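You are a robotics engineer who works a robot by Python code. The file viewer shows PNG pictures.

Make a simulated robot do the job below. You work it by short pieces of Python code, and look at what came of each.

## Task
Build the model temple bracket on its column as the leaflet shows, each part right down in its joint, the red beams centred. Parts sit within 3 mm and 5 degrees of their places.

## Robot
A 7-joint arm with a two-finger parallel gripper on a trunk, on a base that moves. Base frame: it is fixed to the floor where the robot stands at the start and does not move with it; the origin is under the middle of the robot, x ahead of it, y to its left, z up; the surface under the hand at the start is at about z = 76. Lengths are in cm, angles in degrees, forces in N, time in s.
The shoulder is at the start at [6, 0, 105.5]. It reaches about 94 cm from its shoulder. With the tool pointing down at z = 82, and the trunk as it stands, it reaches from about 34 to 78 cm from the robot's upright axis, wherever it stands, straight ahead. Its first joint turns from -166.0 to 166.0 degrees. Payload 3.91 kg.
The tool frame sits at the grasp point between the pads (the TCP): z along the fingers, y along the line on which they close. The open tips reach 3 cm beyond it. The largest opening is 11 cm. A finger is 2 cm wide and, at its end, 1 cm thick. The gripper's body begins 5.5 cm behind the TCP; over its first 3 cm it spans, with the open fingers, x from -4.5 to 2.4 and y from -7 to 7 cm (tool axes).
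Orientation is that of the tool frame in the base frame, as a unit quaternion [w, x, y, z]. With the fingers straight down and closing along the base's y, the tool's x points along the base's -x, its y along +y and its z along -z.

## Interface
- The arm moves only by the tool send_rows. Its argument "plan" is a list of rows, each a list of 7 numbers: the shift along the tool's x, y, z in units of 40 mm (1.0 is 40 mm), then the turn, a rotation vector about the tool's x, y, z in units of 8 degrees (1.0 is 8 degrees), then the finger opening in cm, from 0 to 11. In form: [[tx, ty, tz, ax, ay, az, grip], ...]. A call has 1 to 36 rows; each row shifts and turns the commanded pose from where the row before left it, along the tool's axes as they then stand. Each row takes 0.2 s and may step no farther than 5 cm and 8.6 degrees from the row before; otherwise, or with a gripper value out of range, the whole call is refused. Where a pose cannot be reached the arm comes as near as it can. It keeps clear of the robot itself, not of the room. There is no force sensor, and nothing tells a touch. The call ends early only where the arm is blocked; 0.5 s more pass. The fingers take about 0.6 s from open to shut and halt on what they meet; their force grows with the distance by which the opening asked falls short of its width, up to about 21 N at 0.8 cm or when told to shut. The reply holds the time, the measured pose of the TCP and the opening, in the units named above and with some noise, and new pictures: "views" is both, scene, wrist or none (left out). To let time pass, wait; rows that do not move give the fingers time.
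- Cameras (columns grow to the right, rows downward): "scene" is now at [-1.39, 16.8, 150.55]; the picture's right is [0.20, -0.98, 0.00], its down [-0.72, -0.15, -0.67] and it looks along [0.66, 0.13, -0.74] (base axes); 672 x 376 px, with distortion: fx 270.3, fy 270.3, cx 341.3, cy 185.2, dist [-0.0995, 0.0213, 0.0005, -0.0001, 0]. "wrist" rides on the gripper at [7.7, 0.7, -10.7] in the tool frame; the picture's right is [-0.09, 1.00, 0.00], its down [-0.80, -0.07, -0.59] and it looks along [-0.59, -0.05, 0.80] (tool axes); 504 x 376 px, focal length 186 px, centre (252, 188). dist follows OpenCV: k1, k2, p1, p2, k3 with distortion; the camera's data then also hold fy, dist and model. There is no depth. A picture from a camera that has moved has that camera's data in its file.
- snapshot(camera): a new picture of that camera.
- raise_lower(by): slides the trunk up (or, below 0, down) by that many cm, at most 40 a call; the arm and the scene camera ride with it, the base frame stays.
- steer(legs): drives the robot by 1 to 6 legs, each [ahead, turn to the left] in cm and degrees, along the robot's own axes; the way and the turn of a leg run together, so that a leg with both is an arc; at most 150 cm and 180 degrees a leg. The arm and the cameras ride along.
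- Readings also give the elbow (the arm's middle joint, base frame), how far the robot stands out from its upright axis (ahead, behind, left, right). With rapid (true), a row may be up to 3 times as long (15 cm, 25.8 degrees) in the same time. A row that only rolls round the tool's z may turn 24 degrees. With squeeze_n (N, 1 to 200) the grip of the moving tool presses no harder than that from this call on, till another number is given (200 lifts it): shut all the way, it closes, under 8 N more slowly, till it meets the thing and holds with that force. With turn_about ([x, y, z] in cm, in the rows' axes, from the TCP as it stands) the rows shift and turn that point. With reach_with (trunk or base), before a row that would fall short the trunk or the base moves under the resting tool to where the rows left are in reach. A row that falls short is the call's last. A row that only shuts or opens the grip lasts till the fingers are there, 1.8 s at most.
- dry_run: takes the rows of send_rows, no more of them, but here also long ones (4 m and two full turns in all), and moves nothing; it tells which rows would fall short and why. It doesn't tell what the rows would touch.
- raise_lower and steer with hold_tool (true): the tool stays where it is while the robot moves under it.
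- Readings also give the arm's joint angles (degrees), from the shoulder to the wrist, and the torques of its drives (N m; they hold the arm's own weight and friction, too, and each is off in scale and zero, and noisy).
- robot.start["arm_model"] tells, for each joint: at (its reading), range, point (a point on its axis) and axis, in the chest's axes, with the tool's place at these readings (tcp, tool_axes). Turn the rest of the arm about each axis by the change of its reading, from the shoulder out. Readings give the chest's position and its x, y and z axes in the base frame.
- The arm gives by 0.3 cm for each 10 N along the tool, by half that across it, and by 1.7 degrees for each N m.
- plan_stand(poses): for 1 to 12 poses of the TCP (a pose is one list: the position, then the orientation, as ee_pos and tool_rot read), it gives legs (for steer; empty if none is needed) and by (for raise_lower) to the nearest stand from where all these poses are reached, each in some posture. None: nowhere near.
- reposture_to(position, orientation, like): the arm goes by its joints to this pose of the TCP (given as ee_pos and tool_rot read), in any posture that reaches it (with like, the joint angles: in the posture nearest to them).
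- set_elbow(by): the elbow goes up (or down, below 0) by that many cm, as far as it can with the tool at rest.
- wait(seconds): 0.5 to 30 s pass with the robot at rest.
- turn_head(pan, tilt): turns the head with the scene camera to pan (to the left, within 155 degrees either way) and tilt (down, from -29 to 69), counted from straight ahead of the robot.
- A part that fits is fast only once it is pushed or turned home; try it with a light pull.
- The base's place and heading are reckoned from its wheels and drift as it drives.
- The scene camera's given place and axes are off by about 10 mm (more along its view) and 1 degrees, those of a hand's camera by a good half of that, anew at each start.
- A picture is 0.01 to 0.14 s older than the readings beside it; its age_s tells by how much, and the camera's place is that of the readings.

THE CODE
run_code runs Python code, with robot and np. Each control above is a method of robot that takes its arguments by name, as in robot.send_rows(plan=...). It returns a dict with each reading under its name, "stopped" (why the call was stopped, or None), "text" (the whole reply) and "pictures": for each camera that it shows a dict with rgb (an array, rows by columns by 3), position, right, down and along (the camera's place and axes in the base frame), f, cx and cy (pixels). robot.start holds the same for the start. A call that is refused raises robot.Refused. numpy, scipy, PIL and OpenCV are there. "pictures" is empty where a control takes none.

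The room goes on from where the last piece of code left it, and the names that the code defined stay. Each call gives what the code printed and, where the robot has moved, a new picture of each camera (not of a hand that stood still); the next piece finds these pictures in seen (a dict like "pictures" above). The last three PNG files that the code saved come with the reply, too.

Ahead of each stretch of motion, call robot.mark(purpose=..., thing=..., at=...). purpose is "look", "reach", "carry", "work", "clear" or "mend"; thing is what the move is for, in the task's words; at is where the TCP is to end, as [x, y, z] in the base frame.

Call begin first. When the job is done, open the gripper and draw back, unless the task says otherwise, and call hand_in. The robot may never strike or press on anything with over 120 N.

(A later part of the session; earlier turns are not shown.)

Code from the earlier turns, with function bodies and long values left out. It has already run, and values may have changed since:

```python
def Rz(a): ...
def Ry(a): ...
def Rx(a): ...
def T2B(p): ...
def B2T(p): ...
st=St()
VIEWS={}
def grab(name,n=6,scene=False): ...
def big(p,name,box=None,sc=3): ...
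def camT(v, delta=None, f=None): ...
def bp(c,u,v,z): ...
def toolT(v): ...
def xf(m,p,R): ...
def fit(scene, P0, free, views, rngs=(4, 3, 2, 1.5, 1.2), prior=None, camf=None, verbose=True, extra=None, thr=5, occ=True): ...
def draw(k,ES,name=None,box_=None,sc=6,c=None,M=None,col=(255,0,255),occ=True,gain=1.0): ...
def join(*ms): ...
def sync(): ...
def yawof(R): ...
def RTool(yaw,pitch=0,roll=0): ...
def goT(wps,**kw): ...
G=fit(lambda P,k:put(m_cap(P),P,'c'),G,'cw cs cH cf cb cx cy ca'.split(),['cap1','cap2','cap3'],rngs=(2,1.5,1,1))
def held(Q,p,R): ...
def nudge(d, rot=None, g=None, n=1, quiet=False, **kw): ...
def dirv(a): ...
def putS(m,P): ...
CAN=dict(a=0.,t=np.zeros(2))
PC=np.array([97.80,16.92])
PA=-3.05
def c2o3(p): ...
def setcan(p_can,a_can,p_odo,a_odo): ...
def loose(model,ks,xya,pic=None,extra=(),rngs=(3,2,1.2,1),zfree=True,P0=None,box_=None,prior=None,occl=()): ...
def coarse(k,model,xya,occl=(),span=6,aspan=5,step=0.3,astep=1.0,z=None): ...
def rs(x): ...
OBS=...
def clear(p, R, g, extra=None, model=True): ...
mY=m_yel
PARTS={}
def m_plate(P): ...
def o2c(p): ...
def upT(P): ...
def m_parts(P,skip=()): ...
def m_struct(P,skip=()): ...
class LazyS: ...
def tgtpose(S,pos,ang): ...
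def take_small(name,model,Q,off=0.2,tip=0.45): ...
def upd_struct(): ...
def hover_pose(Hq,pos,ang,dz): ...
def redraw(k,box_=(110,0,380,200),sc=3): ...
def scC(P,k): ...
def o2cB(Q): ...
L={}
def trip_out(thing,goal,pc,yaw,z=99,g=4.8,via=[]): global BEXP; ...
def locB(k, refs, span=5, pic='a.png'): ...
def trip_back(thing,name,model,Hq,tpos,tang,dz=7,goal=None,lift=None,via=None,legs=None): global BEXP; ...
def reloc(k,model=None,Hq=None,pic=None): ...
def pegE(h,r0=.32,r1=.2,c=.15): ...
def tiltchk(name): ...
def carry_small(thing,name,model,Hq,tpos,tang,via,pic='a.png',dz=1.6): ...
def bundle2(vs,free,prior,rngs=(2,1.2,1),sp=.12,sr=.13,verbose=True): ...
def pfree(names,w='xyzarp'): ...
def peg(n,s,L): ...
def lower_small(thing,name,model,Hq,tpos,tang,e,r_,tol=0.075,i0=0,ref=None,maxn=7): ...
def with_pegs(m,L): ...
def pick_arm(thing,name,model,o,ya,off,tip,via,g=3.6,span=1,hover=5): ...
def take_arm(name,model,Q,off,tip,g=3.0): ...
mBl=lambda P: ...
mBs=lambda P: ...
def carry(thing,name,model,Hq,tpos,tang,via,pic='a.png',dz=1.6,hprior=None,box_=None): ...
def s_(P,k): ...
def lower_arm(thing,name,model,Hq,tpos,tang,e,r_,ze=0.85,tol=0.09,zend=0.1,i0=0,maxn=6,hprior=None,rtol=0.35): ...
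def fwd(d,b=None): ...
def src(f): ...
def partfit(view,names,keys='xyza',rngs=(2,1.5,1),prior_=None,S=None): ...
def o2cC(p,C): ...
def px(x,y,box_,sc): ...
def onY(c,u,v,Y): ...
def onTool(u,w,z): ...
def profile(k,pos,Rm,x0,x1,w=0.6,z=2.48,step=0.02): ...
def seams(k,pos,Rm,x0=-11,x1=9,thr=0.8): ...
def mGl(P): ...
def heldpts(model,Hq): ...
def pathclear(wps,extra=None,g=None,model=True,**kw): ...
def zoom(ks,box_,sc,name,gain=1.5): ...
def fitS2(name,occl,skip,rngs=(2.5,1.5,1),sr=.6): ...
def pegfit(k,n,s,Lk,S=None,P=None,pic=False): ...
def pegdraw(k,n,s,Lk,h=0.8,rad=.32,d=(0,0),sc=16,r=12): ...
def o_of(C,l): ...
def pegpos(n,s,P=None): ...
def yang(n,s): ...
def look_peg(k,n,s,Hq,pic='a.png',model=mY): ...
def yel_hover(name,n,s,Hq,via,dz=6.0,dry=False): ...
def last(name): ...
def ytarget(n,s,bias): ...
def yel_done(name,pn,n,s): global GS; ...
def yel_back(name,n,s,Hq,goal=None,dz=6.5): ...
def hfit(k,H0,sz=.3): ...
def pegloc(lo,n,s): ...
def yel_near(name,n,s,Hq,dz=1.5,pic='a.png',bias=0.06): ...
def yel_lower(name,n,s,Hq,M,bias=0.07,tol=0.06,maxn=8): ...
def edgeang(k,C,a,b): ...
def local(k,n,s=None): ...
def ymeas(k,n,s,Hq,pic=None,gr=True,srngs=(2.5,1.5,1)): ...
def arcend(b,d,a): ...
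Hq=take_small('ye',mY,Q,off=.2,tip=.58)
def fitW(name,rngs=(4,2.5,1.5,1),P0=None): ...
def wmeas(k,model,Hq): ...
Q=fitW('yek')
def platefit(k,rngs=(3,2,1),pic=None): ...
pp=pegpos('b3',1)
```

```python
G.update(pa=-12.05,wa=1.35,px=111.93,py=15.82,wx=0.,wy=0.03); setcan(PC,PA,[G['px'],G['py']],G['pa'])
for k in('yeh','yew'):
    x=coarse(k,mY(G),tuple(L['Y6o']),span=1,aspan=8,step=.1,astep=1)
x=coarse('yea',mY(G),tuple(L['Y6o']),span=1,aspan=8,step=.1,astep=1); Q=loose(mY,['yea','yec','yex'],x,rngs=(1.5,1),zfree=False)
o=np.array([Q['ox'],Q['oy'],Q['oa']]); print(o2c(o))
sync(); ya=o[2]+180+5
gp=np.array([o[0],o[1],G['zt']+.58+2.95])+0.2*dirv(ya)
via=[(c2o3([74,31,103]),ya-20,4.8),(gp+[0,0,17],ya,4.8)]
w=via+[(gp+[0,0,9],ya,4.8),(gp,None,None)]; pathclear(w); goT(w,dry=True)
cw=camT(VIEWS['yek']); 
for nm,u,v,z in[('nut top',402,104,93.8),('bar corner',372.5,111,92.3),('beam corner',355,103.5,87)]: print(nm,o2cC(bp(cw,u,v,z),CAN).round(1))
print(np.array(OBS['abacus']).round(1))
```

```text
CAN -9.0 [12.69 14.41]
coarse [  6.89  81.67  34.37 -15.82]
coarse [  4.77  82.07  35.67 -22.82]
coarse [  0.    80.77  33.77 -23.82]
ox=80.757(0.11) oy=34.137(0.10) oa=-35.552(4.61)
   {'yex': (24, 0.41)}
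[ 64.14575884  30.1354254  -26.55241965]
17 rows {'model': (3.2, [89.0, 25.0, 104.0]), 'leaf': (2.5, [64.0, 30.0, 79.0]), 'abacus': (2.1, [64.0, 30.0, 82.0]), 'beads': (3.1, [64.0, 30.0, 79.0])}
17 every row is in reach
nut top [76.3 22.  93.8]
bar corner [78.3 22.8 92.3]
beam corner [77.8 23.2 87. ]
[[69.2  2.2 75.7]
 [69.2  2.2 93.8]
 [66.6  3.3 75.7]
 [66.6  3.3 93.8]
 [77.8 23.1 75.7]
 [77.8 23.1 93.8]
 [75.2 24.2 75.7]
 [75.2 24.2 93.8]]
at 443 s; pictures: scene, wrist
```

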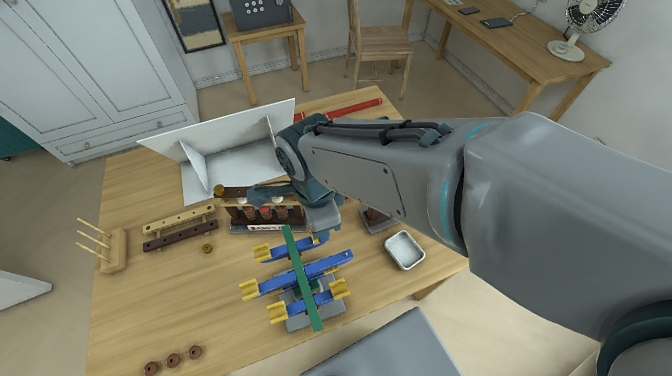

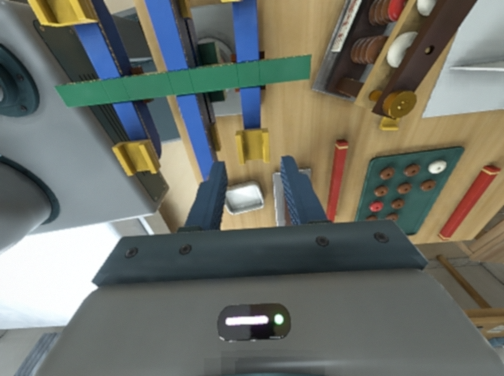

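```python
o=np.array([81.7,34.45,-17.5]); print(o2c(o)); ya=o[2]+180+4
gp=np.array([o[0],o[1],G['zt']+.58+2.95])+0.2*dirv(ya)
via=[(c2o3([75,31,103.5]),ya-20,4.8),(gp+[0,0,17],ya,4.8)]
w=via+[(gp+[0,0,9],ya,4.8),(gp,None,None)]; pathclear(w)
robot.mark(purpose='reach',thing='yellow block',at=list(T2B(gp)))
r=goT(via+[(gp+[0,0,9],ya,4.8),(gp+[0,0,5],None,None)],blend=4); assert not r['stopped']
grab('yfa',scene=True)
x=coarse('yfa',mY(G),(o[0],o[1],o[2]+180),span=1,aspan=8,step=.1,astep=2)
Q=loose(mY,['yfa'],x,rngs=(1.5,1,1),zfree=True,pic='a.png'); print(o2c([Q['ox'],Q['oy'],Q['oa']]),o2cC(B2T(np.array(st.r['elbow'])),CAN))
big(VIEWS['yfa_s'],'b.png',(220,100,520,340),4)
```

```text
[65.02780738 30.59161991 -8.5       ]
19 rows {'model': (3.2, [88.0, 25.0, 104.0]), 'abacus': (3.1, [65.0, 31.0, 83.0]), 'beads': (2.7, [65.0, 31.0, 79.0]), 'leaf': (4.6, [65.0, 31.0, 79.0])}
t 447.2 T [81.64 34.4  84.2 ] yaw 166.46 tilt [-0.16  0.34] err [ 0.13 -0.1  -0.03] grip 4.76 J [-70.8, 72.7, 37.8, 46.2, -38.8, 70.1, 17.7] tq [-0.4, -27.22, 3.45, -6.4, -0.22, -0.05, 0.01]
coarse [ 10.83  81.7   34.05 164.5 ]
ox=81.670(0.04) oy=34.036(0.01) oa=162.917(0.62) oz=75.812(0.09)
   {'yfa': (78, 0.22)}
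[ 65.06274232  30.17808017 171.91692889] [ 98.67787709  35.69665004 113.78      ]
at 447 s; pictures: scene, wrist, a.png, b.png
```

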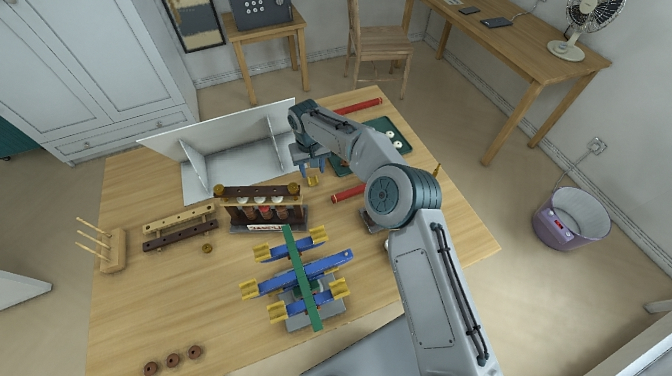

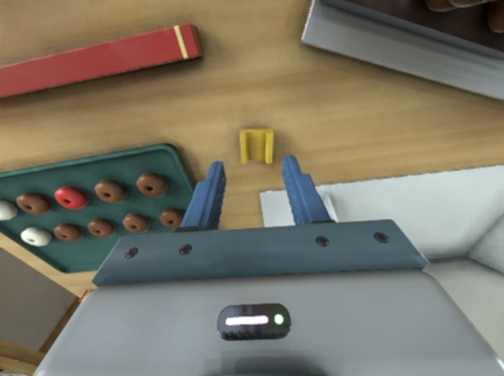

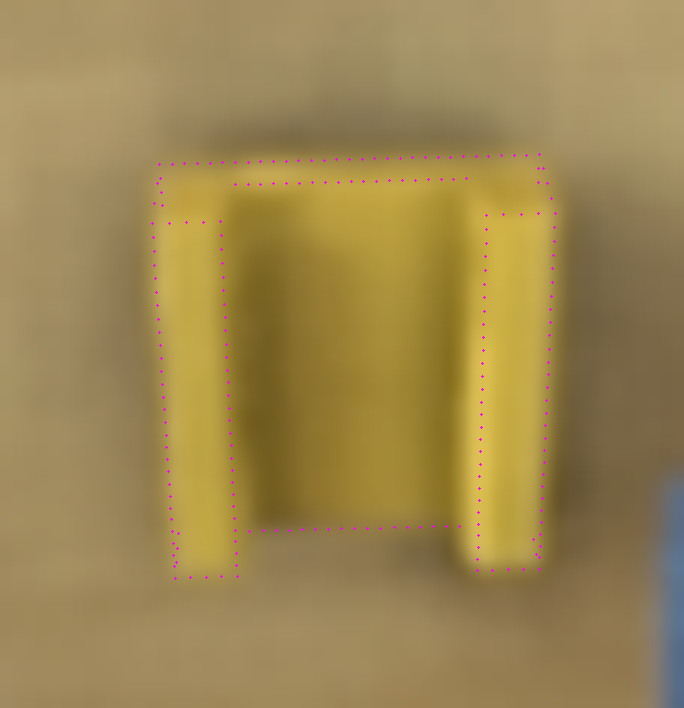

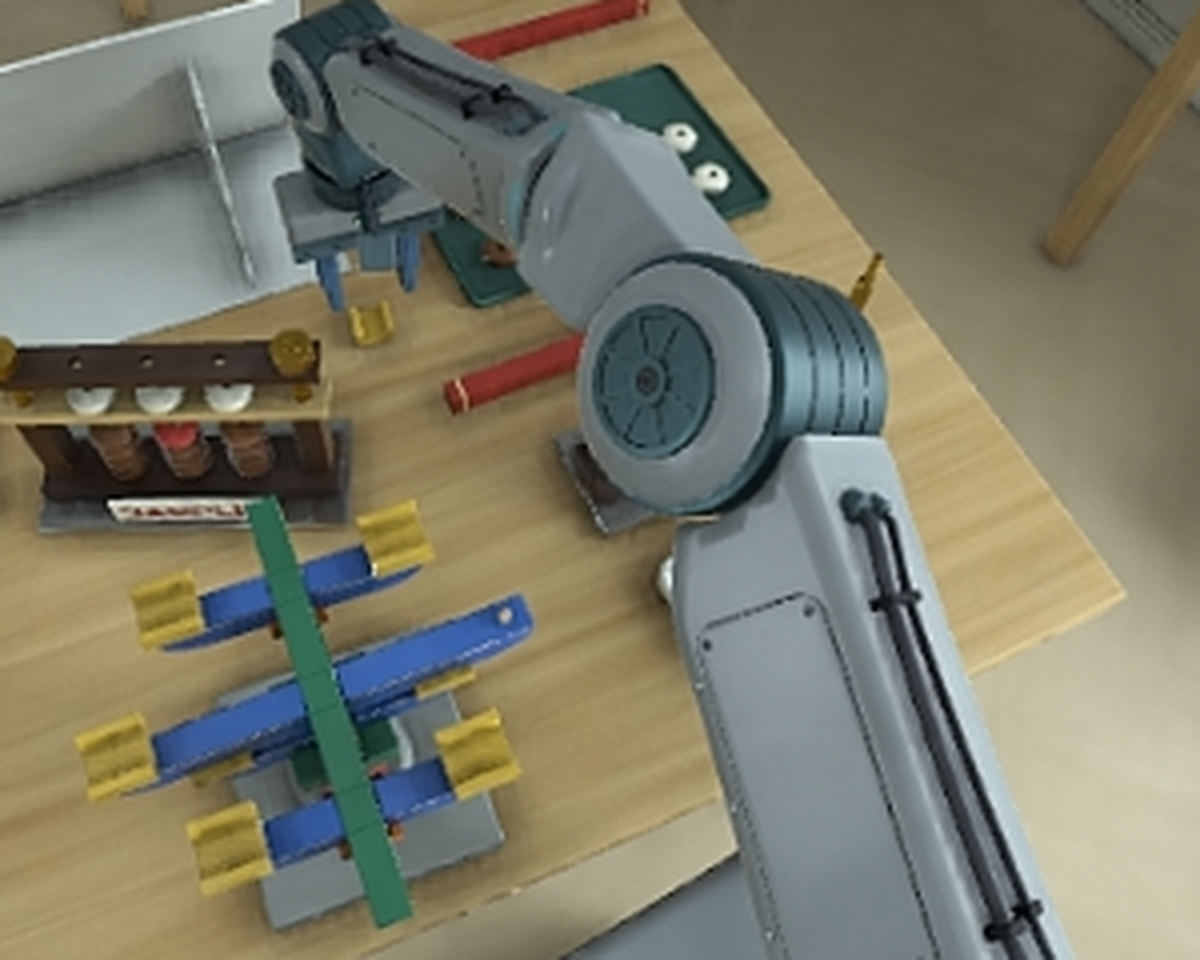

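```python
Q['oa']=165.0
print(clear(o2cC(np.array([Q['ox'],Q['oy'],79.25]),CAN),RTool(174),4.4))
Hq=take_small('yf',mY,Q,off=.2,tip=.58); print(Hq); hfit('yfc',Hq)
p0=B2T(st.p); via=[(p0+[0,0,20],None,None),(c2o3([76,31,105]),140,None)]
yel_hover('yfh','b2',1,Hq,via,dz=6.3,dry=True)
```

```text
{'abacus': 2.4, 'beads': 3.3, 'leaf': 4.7}
t 449.1 T [81.45 34.19 79.4 ] yaw 164.93 tilt [0.2  0.37] err [-0.03  0.1   0.17] grip 3.05 J [-72.2, 77.2, 36.2, 43.8, -39.0, 67.6, 18.8] tq [-0.75, -26.74, 3.0, -6.75, -0.09, 0.06, -0.07]
hx=-0.272(0.04) hy=0.006(0.02) hz=-3.685(0.07) ha=0.024(0.41) hp=0.059(0.29) hr=0.021(0.29)
   {'yfc': (73, 0.43)}
{'hx': -0.2715980621252005, 'hy': 0.01, 'hz': -3.6849569219005627, 'ha': 0.0, 'hp': 0, 'hr': 0}
yfc {'hx': (-0.268, 0.051), 'hy': (-0.0, 0.02), 'hz': (-3.686, 0.099)} 52
19 rows {'abacus': (2.4, [65.0, 30.0, 81.0]), 'leaf': (4.8, [65.0, 30.0, 81.0]), 'beads': (5.0, [65.0, 30.0, 81.0]), 'model': (4.5, [94.0, 28.0, 105.0])}
19 every row is in reach
at 449 s; pictures: scene, wrist, b.png
```

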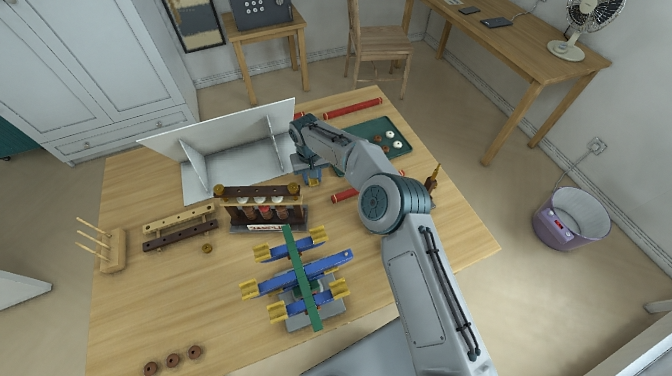

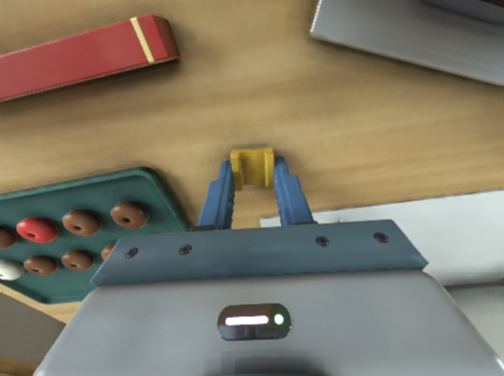

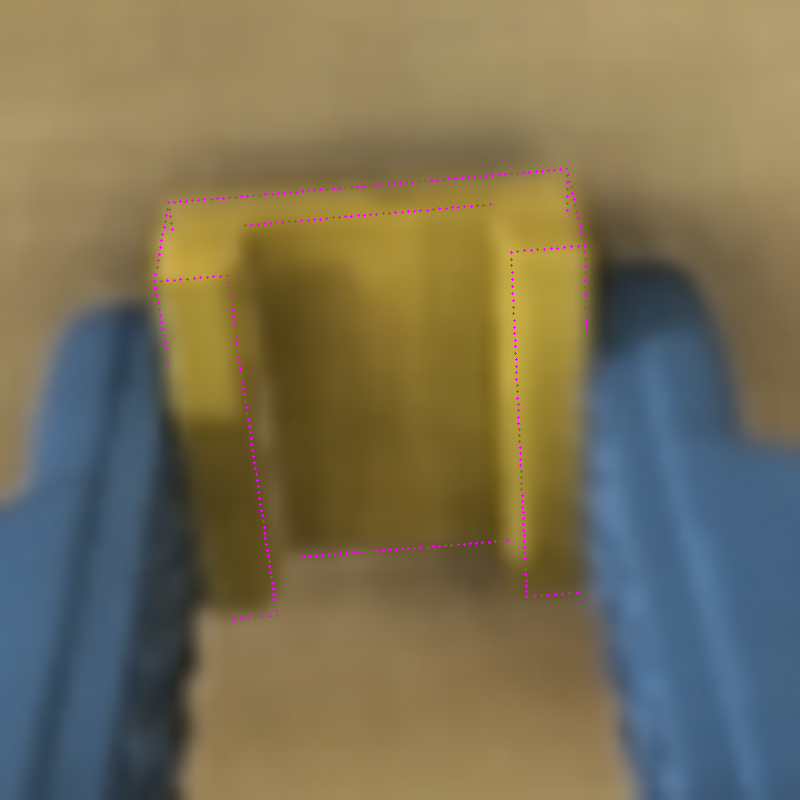

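```python
yel_hover('yfh','b2',1,Hq,via,dz=6.3); hfit('yfh',Hq); platefit('yfh'); Q=fitW('yfh')
```

```text
t 453.4 T [113.46  26.22 105.53] yaw 79.92 tilt [0.32 0.04] err [-0.27  0.36  0.04] grip 3.05 J [-53.9, 5.3, 35.1, 120.7, -3.8, 55.3, 96.3] tq [-1.07, -9.23, -0.24, -7.41, -0.22, -0.1, 0.01]
col [111.89, 15.75, -12.2, 75.87, -0.09, 0.16, -0.03, 0.03, 1.3] 734
b2 {'x': (0.02, 0.02), 'y': (-0.12, 0.01), 'a': (90.91, 0.16)} 131
b3 {'x': (-5.97, 0.04), 'y': (-0.11, 0.02), 'a': (87.58, 0.72)} 32
b4 {'x': (6.06, 0.04), 'y': (-0.1, 0.01), 'a': (90.08, 0.79)} 32
g2 {'x': (0.04, 0.01), 'y': (-0.07, 0.08), 'a': (179.95, 0.49)} 29
peg seen (array([0.01, 0.01]), array([-0.11,  9.95]), array([249., 134.])) model [-0.1  9.9 19.8]
yfh {'hx': (-0.178, 0.047), 'hy': (0.017, 0.022), 'hz': (-3.872, 0.088)} 54
yfh {'px': (111.91, 0.02), 'py': (15.74, 0.02), 'pa': (-12.12, 0.21), 'zt': (75.69, 0.08)} 85
yfh {'px': 111.89, 'py': 15.73, 'pa': -12.09, 'zt': 75.88, 'sr': -0.05, 'sp': 0.01, 'wa': 1.2, 'wx': -0.05, 'wy': 0.01, 'wr': -0.23, 'wp': 0.32} pa+wa -10.88 sd wa 0.22 689
at 453 s; pictures: scene, wrist, a.png, b.png
```

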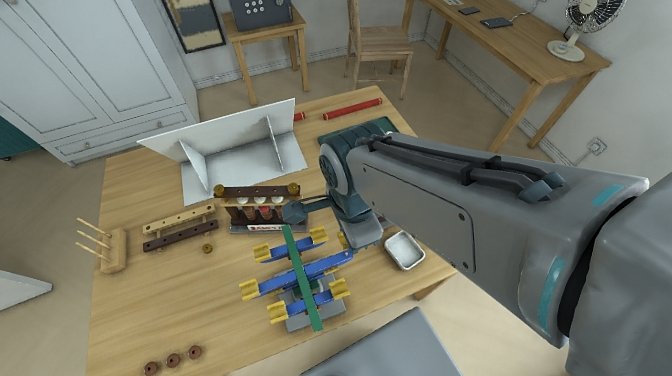

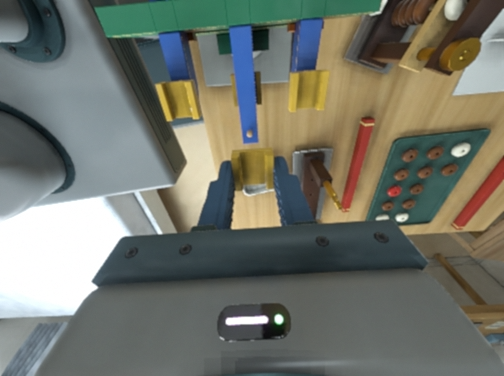

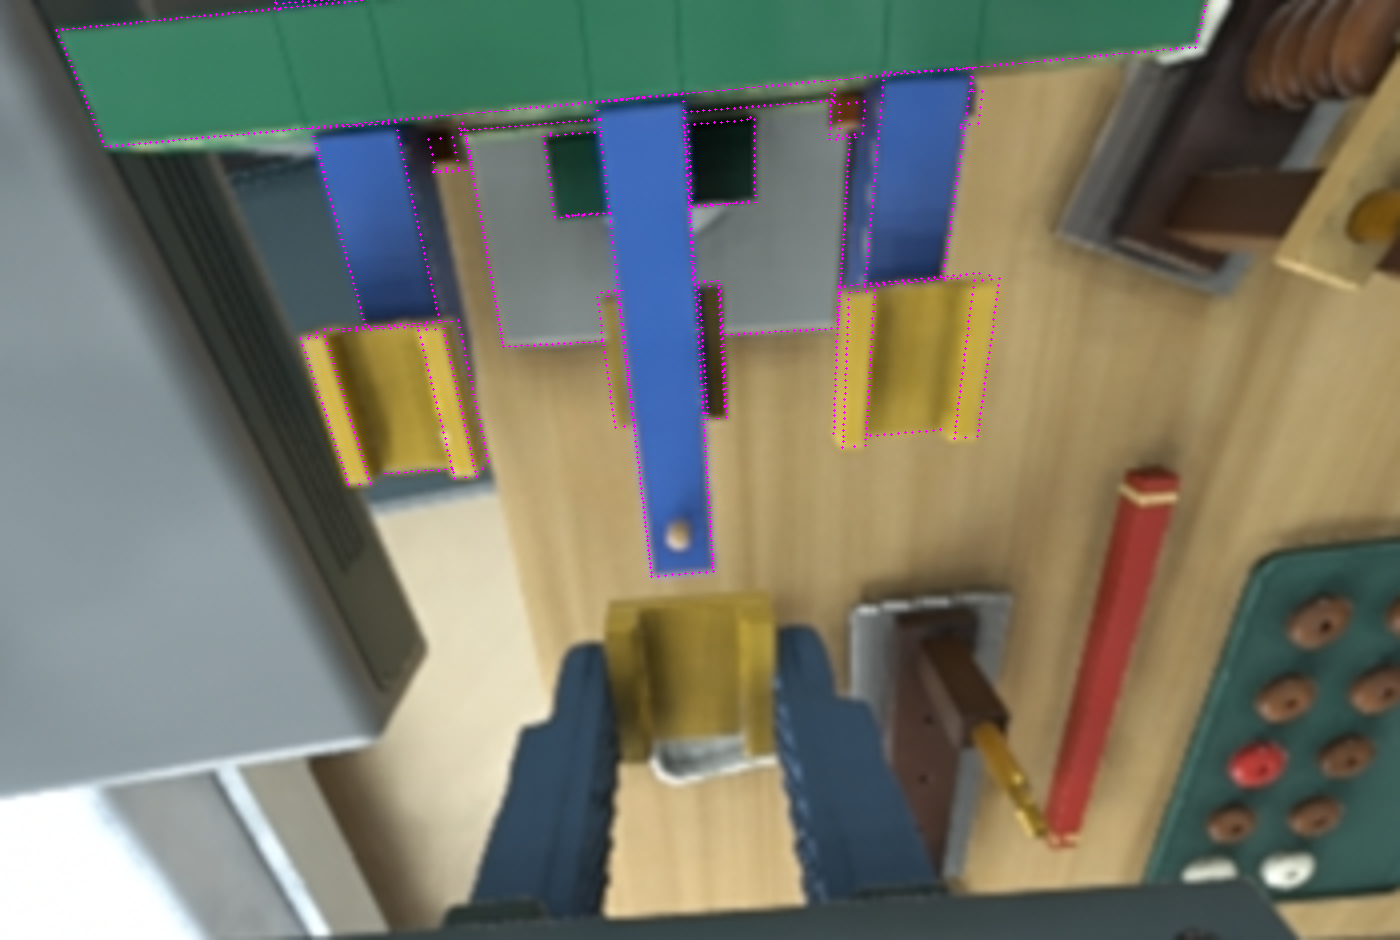

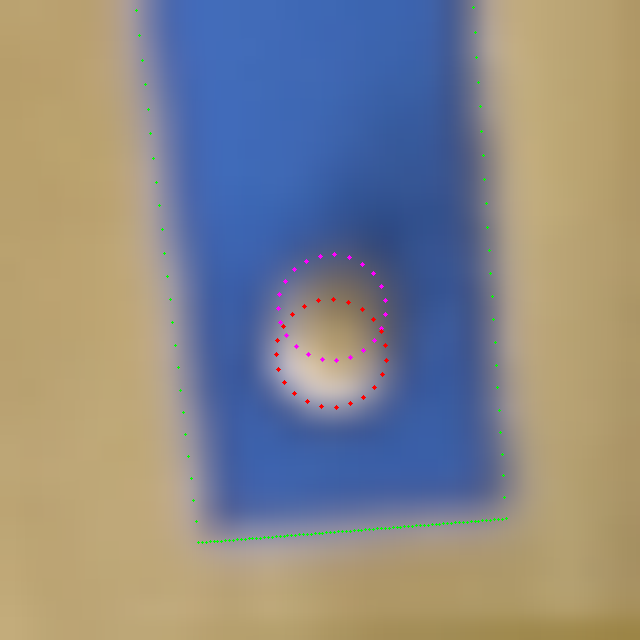

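```python
Hq.update(hz=-3.7,hx=-0.265,hy=0.01); G.update(b2_a=90.65,b2_x=0.0,b2_y=-0.12,wa=1.25,pa=-12.12)
M=yel_near('yfm','b2',1,Hq,bias=0.06,dz=1.55)
assert abs(M['es'][0])<0.4 and abs(M['es'][1])<0.4 and 1<M['es'][2]<2
ok,M=yel_lower('yfl','b2',1,Hq,M,bias=0.08); print(ok)
M=ymeas(M['k'],'b2',1,Hq,'a.png',gr=False); platefit(M['k']); Q=fitW(M['k'])
```

```text
hand [-0.28, 0.01, -3.7, 0.01, 0.11, -0.0] 77 | col [111.97, 15.83, -12.15, 75.97, -0.03, 0.17, -0.03, 0.04, 1.17] 789 
   ERR [ 0.01 -0.11  1.43] rot [-0.1   0.28  0.29] tq [-0.87, -10.03, 0.15, -7.18]
   arm [-0.0, -0.11, 90.76] tilt [0.03 0.17] 789 | off peg: x 0.05 out -0.12 z 1.43
 hand [-0.29, 0.01, -3.7, 0.0, 0.11, -0.0] 74 | col [111.99, 15.76, -12.2, 75.87, 0.07, 0.01, -0.03, 0.05, 1.15] 826 
   ERR [ 0.02 -0.05  0.94] rot [-0.12  0.35 -0.19] tq [0.05, -10.56, -0.19, -6.92]
   arm [-0.01, -0.11, 90.75] tilt [ 0.39 -0.04] 828 | off peg: x 0.06 out -0.06 z 0.94
 hand [-0.28, 0.01, -3.7, -0.0, 0.12, -0.0] 78 | col [111.94, 15.82, -12.22, 75.82, 0.07, 0.06, -0.03, 0.06, 1.07] 839 
   ERR [-0.04  0.1   0.92] rot [-0.2   0.35 -0.19] tq [-0.48, -9.94, 0.09, -6.83]
   arm [-0.01, -0.11, 90.74] tilt [0.43 0.  ] 842 | off peg: x -0.03 out 0.08 z 0.92
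 hand [-0.28, 0.01, -3.7, -0.01, 0.13, -0.0] 82 | col [111.89, 15.71, -12.29, 75.87, 0.1, -0.06, -0.04, 0.07, 1.18] 823 
   ERR [0.   0.04 0.51] rot [-0.21  0.43 -0.18] tq [-1.11, -9.54, 0.26, -6.83]
   arm [-0.01, -0.1, 90.76] tilt [ 0.43 -0.07] 824 | off peg: x 0.02 out 0.02 z 0.51
 hand [-0.28, 0.01, -3.7, -0.0, 0.11, -0.0] 78 | col [111.9, 15.81, -12.27, 76.01, 0.03, 0.09, -0.02, 0.06, 1.08] 850 
   ERR [0.04 0.   0.24] rot [-0.13  0.28 -0.15] tq [-1.4, -9.48, 0.04, -6.67]
   arm [0.01, -0.11, 90.68] tilt [0.5  0.36] 863 | off peg: x 0.03 out -0.00 z 0.24
 hand [-0.28, 0.01, -3.7, -0.01, 0.12, -0.0] 79 | col [111.86, 15.84, -12.17, 75.87, -0.01, -0.1, -0.02, 0.07, 1.12] 847 
   ERR [-0.07  0.05  0.03] rot [-0.13  0.44 -0.17] tq [-1.03, -10.44, 0.06, -6.85]
   arm [-0.01, -0.11, 90.73] tilt [ 0.29 -0.11] 856 | off peg: x -0.06 out 0.03 z 0.03
True
 hand [-0.28, 0.01, -3.7, -0.01, 0.12, -0.0] 79 | col [111.86, 15.84, -12.17, 75.87, -0.01, -0.1, -0.02, 0.07, 1.12] 847 
   ERR [-0.07  0.05  0.03] rot [-0.13  0.44 -0.17] tq [-1.03, -10.44, 0.06, -6.85]
   arm [-0.01, -0.11, 90.73] tilt [ 0.29 -0.11] 856 | off peg: x -0.06 out 0.03 z 0.03
yfl5 {'px': (111.87, 0.02), 'py': (15.88, 0.02), 'pa': (-12.22, 0.16), 'zt': (75.64, 0.05)} 97
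yfl5 {'px': 111.85, 'py': 15.88, 'pa': -12.16, 'zt': 75.84, 'sr': -0.12, 'sp': 0.03, 'wa': 1.1, 'wx': -0.01, 'wy': 0.09, 'wr': 0.47, 'wp': -0.06} pa+wa -11.06 sd wa 0.17 842
at 458 s; pictures: scene, wrist, a.png
```

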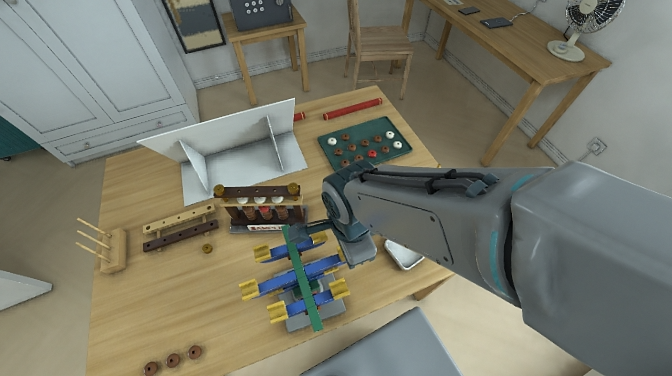

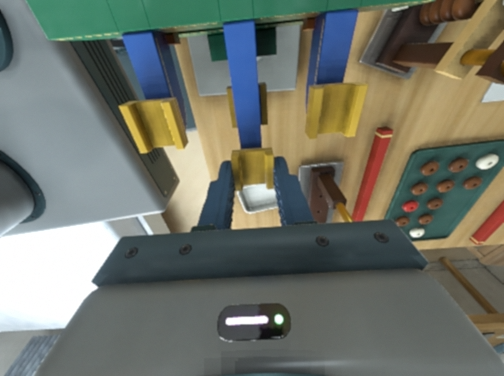

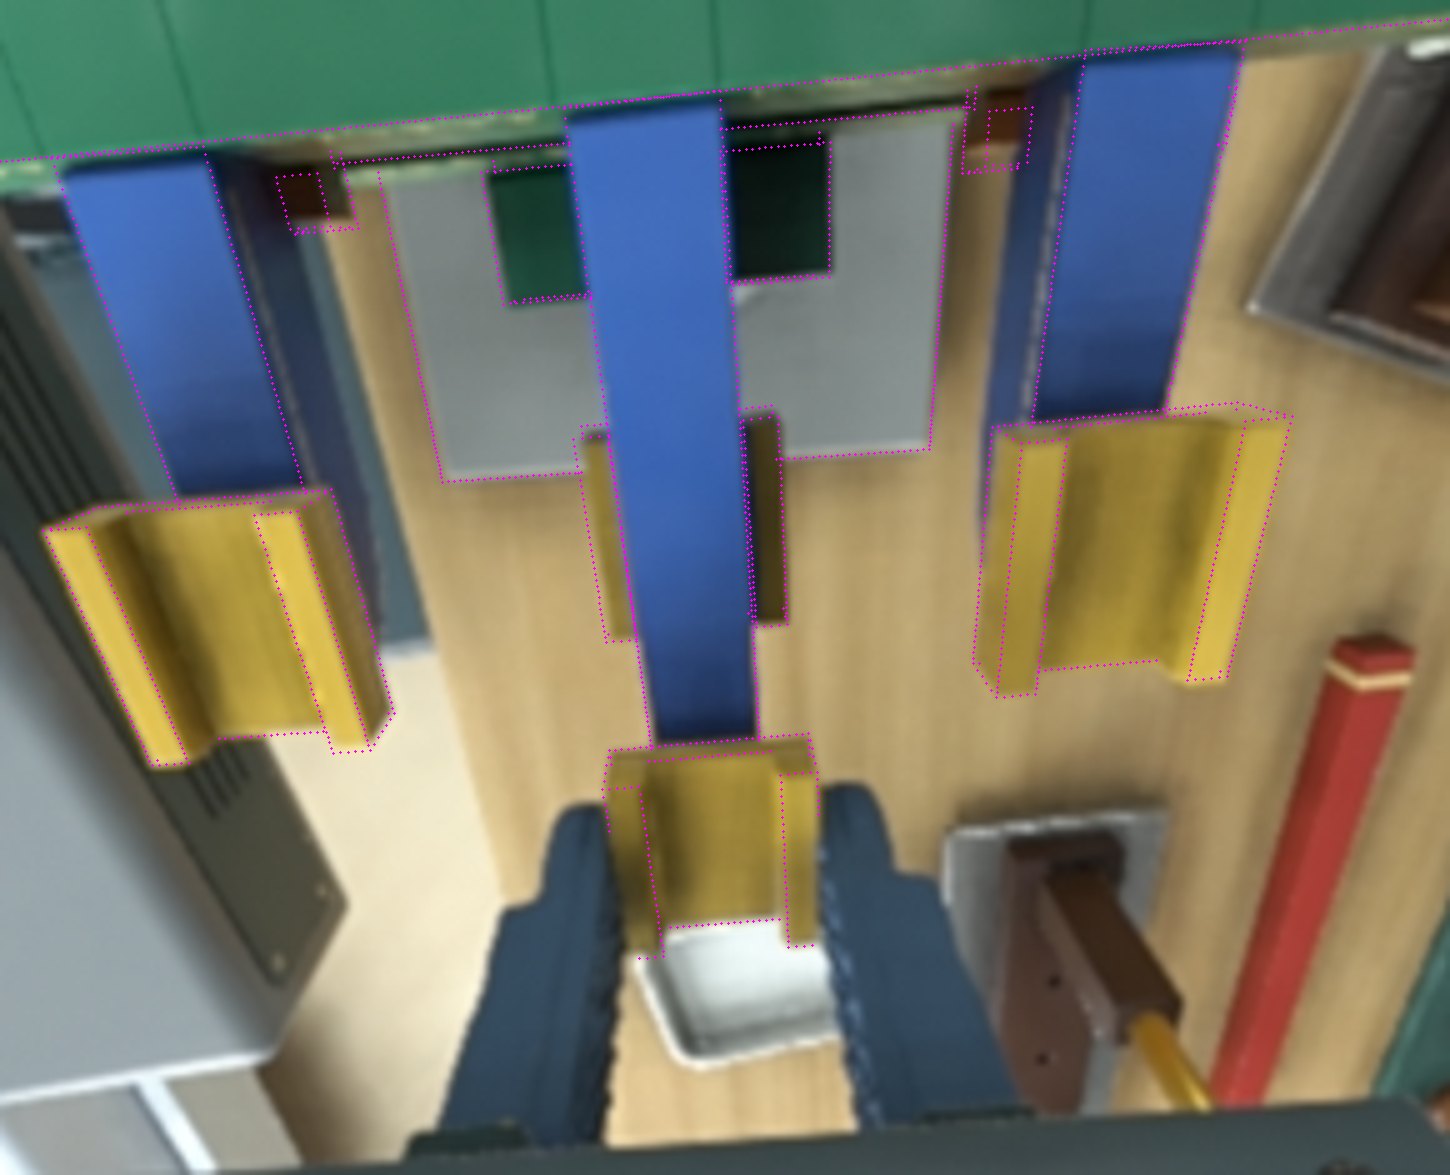

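```python
d=Rz(-12.1)@np.array([0.33,0,0.05])
robot.mark(purpose='work',thing='yellow block',at=list(st.p+T2B(d)))
nudge(d,rot=[0,0,-1.3],n=3,quiet=True)
G['wa']=0.5
Q=wmeas('yfw',mY,Hq); G['wa']=Q['pa']+Q['wa']-G['pa']
M=ymeas('yfw','b2',1,Hq,'a.png',gr=False); platefit('yfw'); _=partfit('yfw',['b2','b3','b4','g2','cap','y5','y7'],'xya',S=GS)
```

```text
yfw {'px': 111.82, 'py': 15.76, 'pa': -12.31, 'zt': 76.0, 'sr': -0.09, 'sp': -0.01, 'wa': 1.1, 'wx': -0.13, 'wy': 0.03, 'wr': -0.05, 'wp': 1.61} pa+wa -11.21 sd wa 0.18 671
 hand [-0.27, 0.01, -3.7, -0.02, 0.08, 0.0] 79 | col [111.94, 15.74, -12.27, 75.78, 0.07, 0.24, -0.05, 0.05, 0.89] 742 
   ERR [ 0.1  -0.04  0.33] rot [-0.14  0.08 -0.86] tq [-0.41, -9.64, -0.29, -6.91]
   arm [0.03, -0.14, 90.49] tilt [-0.03  1.65] 702 | off peg: x 0.05 out -0.01 z 0.33
yfw {'px': (111.89, 0.02), 'py': (15.77, 0.02), 'pa': (-12.32, 0.17), 'zt': (75.71, 0.05)} 97
b2 {'x': (-0.01, 0.02), 'y': (-0.14, 0.01), 'a': (90.28, 0.17)} 124
b3 {'x': (-6.1, 0.02), 'y': (-0.06, 0.01), 'a': (87.94, 0.37)} 46
b4 {'x': (6.08, 0.02), 'y': (-0.1, 0.01), 'a': (90.58, 0.45)} 44
g2 {'x': (0.03, 0.01), 'y': (-0.08, 0.15), 'a': (179.92, 1.07)} 22
cap {'x': (-0.07, 0.01), 'y': (-0.05, 0.01), 'a': (1.08, 0.29)} 83
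y5 {'x': (6.08, 0.01), 'y': (5.97, 0.01), 'a': (89.79, 0.32)} 172
y7 {'x': (-5.75, 0.01), 'y': (5.92, 0.01), 'a': (89.8, 0.43)} 93
at 459 s; pictures: scene, wrist, a.png
```

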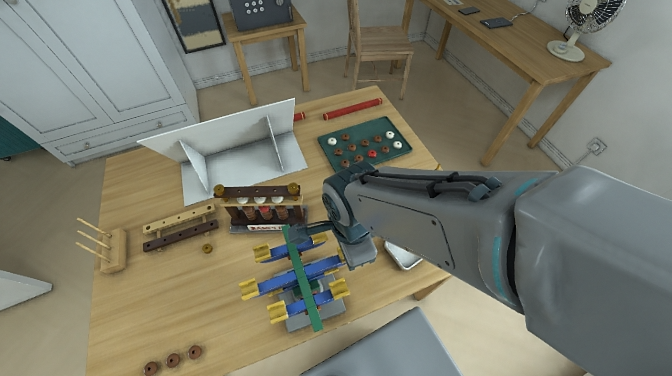

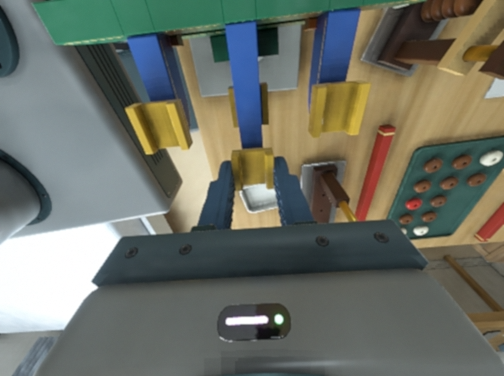

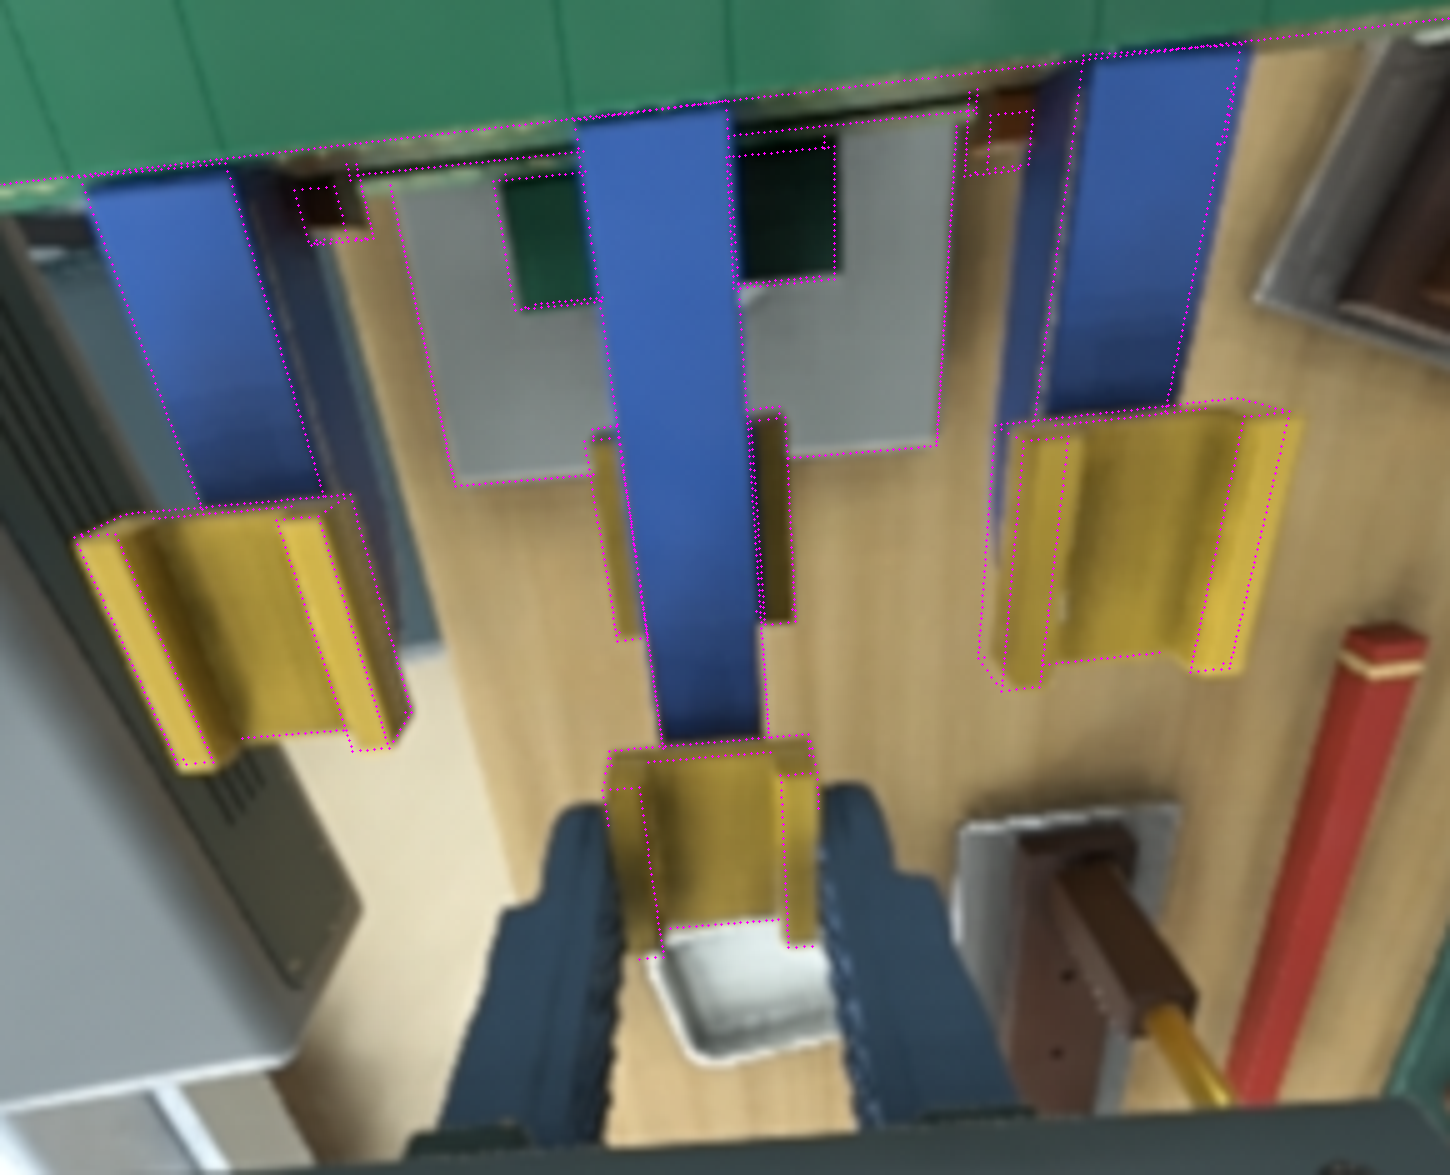

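```python
for k in('yfl5','yfw'):
    p,R=toolT(VIEWS[k]); print(k,p.round(2),round(yawof(R),2),np.degrees(R[:2,2]).round(2))
def fitW2(name,inits=((0,0),(0,1.5),(0,-1.5)),pv=np.array([0,0,11.])):
    v=VIEWS[name]; best=None
    for wr,wp in inits:
        P0=dict(G,**{f:v['S'][f] for f in('px','py','pa','zt','wa')},sr=0.,sp=0.,wr=wr,wp=wp,wx=0.,wy=0.,wz=0.); pl=m_plate(P0); up=m_parts(P0,[n for n in PARTS if n not in v.get('parts',PARTS)])
        def s(P,k):
            R=Rx(P['wr'])@Ry(P['wp']); u=xf(up,pv-R@pv+[0,0,P['wz']],R)
            a=putS(join(pl,xf(u,*upT(P))),P); return a[0],a[1]+list(v.get('occ',()))
        Q=fit(s,P0,'px py pa zt sr sp wa wx wy wz wr wp'.split(),[name],rngs=(4,2,1),prior=dict(sr=.2,sp=.2,wa=3,wx=.1,wy=.1,wz=.1,wr=(0,3),wp=(0,3)),verbose=False)
        n=len(fit.M[name]['ei'])
        if best is None or n>best[0]: best=(n,Q,s)
    n,Q,s=best; print(name,{k:round(Q[k],2) for k in 'px py pa zt sr sp wa wx wy wz wr wp'.split()},n); return Q,s
Q,s=fitW2('yfl5',inits=((0,0),)); Q,s=fitW2('yfw'); draw('yfw',s(Q,'yfw'),'a.png',(110,0,400,235),5)
```

```text
yfl5 [113.65  25.99  99.41] 79.44 [-0.32 -0.02]
yfw [113.96  25.75  99.62] 78.42 [-0.3   0.02]
yfl5 {'px': 111.87, 'py': 15.89, 'pa': -12.21, 'zt': 75.68, 'sr': -0.07, 'sp': 0.01, 'wa': 1.15, 'wx': -0.01, 'wy': 0.03, 'wz': 0.2, 'wr': 0.14, 'wp': -0.18} 847
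yfw {'px': 111.87, 'py': 15.78, 'pa': -12.33, 'zt': 75.77, 'sr': -0.07, 'sp': -0.09, 'wa': 1.17, 'wx': -0.15, 'wy': -0.01, 'wz': 0.21, 'wr': -0.1, 'wp': 1.36} 800
at 459 s; pictures: a.png
```

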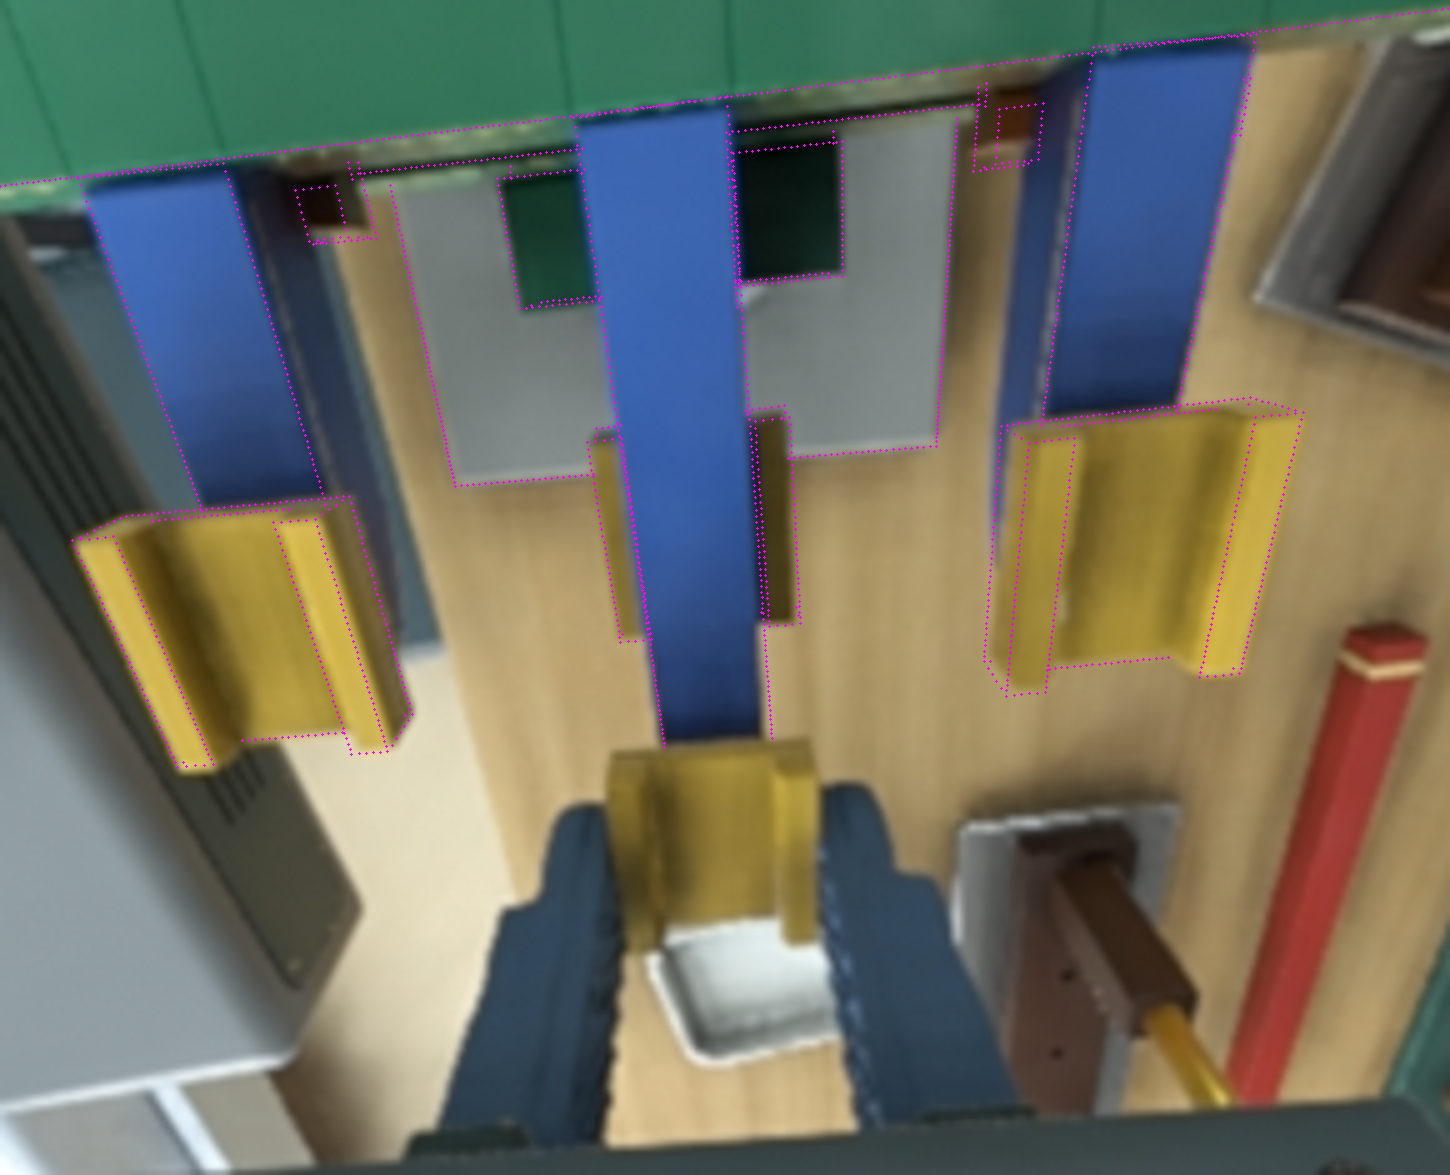

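```python
nudge([0,0.04,-0.1],n=1,quiet=True)
G.update(wa=1.1,pa=-12.2,b2_a=90.0,wx=0,wy=0.03)
yel_done('yfk','y8','b2',1); platefit('yfk'); Q,s=fitW2('yfk',inits=((0,0),))
```

```text
col [111.87, 15.75, -12.16, 75.95, 0.0, 0.18, -0.02, 0.03, 1.12] SITS {'ex': (0.08, 0.03), 'ey': (0.1, 0.05), 'ez': (-0.04, 0.11), 'ea': (-0.85, 0.62), 'er': (0.18, 0.85), 'ep': (0.41, 0.91)} 85
(array([-0.13476282,  0.75844348]), 692)
b2 {'x': (0.04, 0.02), 'y': (-0.11, 0.01), 'a': (90.22, 0.17)} 118
b3 {'x': (-6.01, 0.03), 'y': (-0.13, 0.02), 'a': (87.65, 0.63)} 35
b4 {'x': (6.04, 0.03), 'y': (-0.1, 0.01), 'a': (90.06, 0.64)} 44
g2 {'x': (0.04, 0.02), 'y': (-0.1, 0.04), 'a': (180.19, 0.26)} 35
yfk {'px': (111.86, 0.02), 'py': (15.77, 0.02), 'pa': (-12.17, 0.2), 'zt': (75.8, 0.07)} 87
yfk {'px': 111.84, 'py': 15.77, 'pa': -12.16, 'zt': 75.88, 'sr': -0.04, 'sp': -0.04, 'wa': 1.18, 'wx': -0.08, 'wy': -0.02, 'wz': 0.14, 'wr': -0.25, 'wp': 0.79} 826
at 461 s; pictures: scene, wrist, a.png
```

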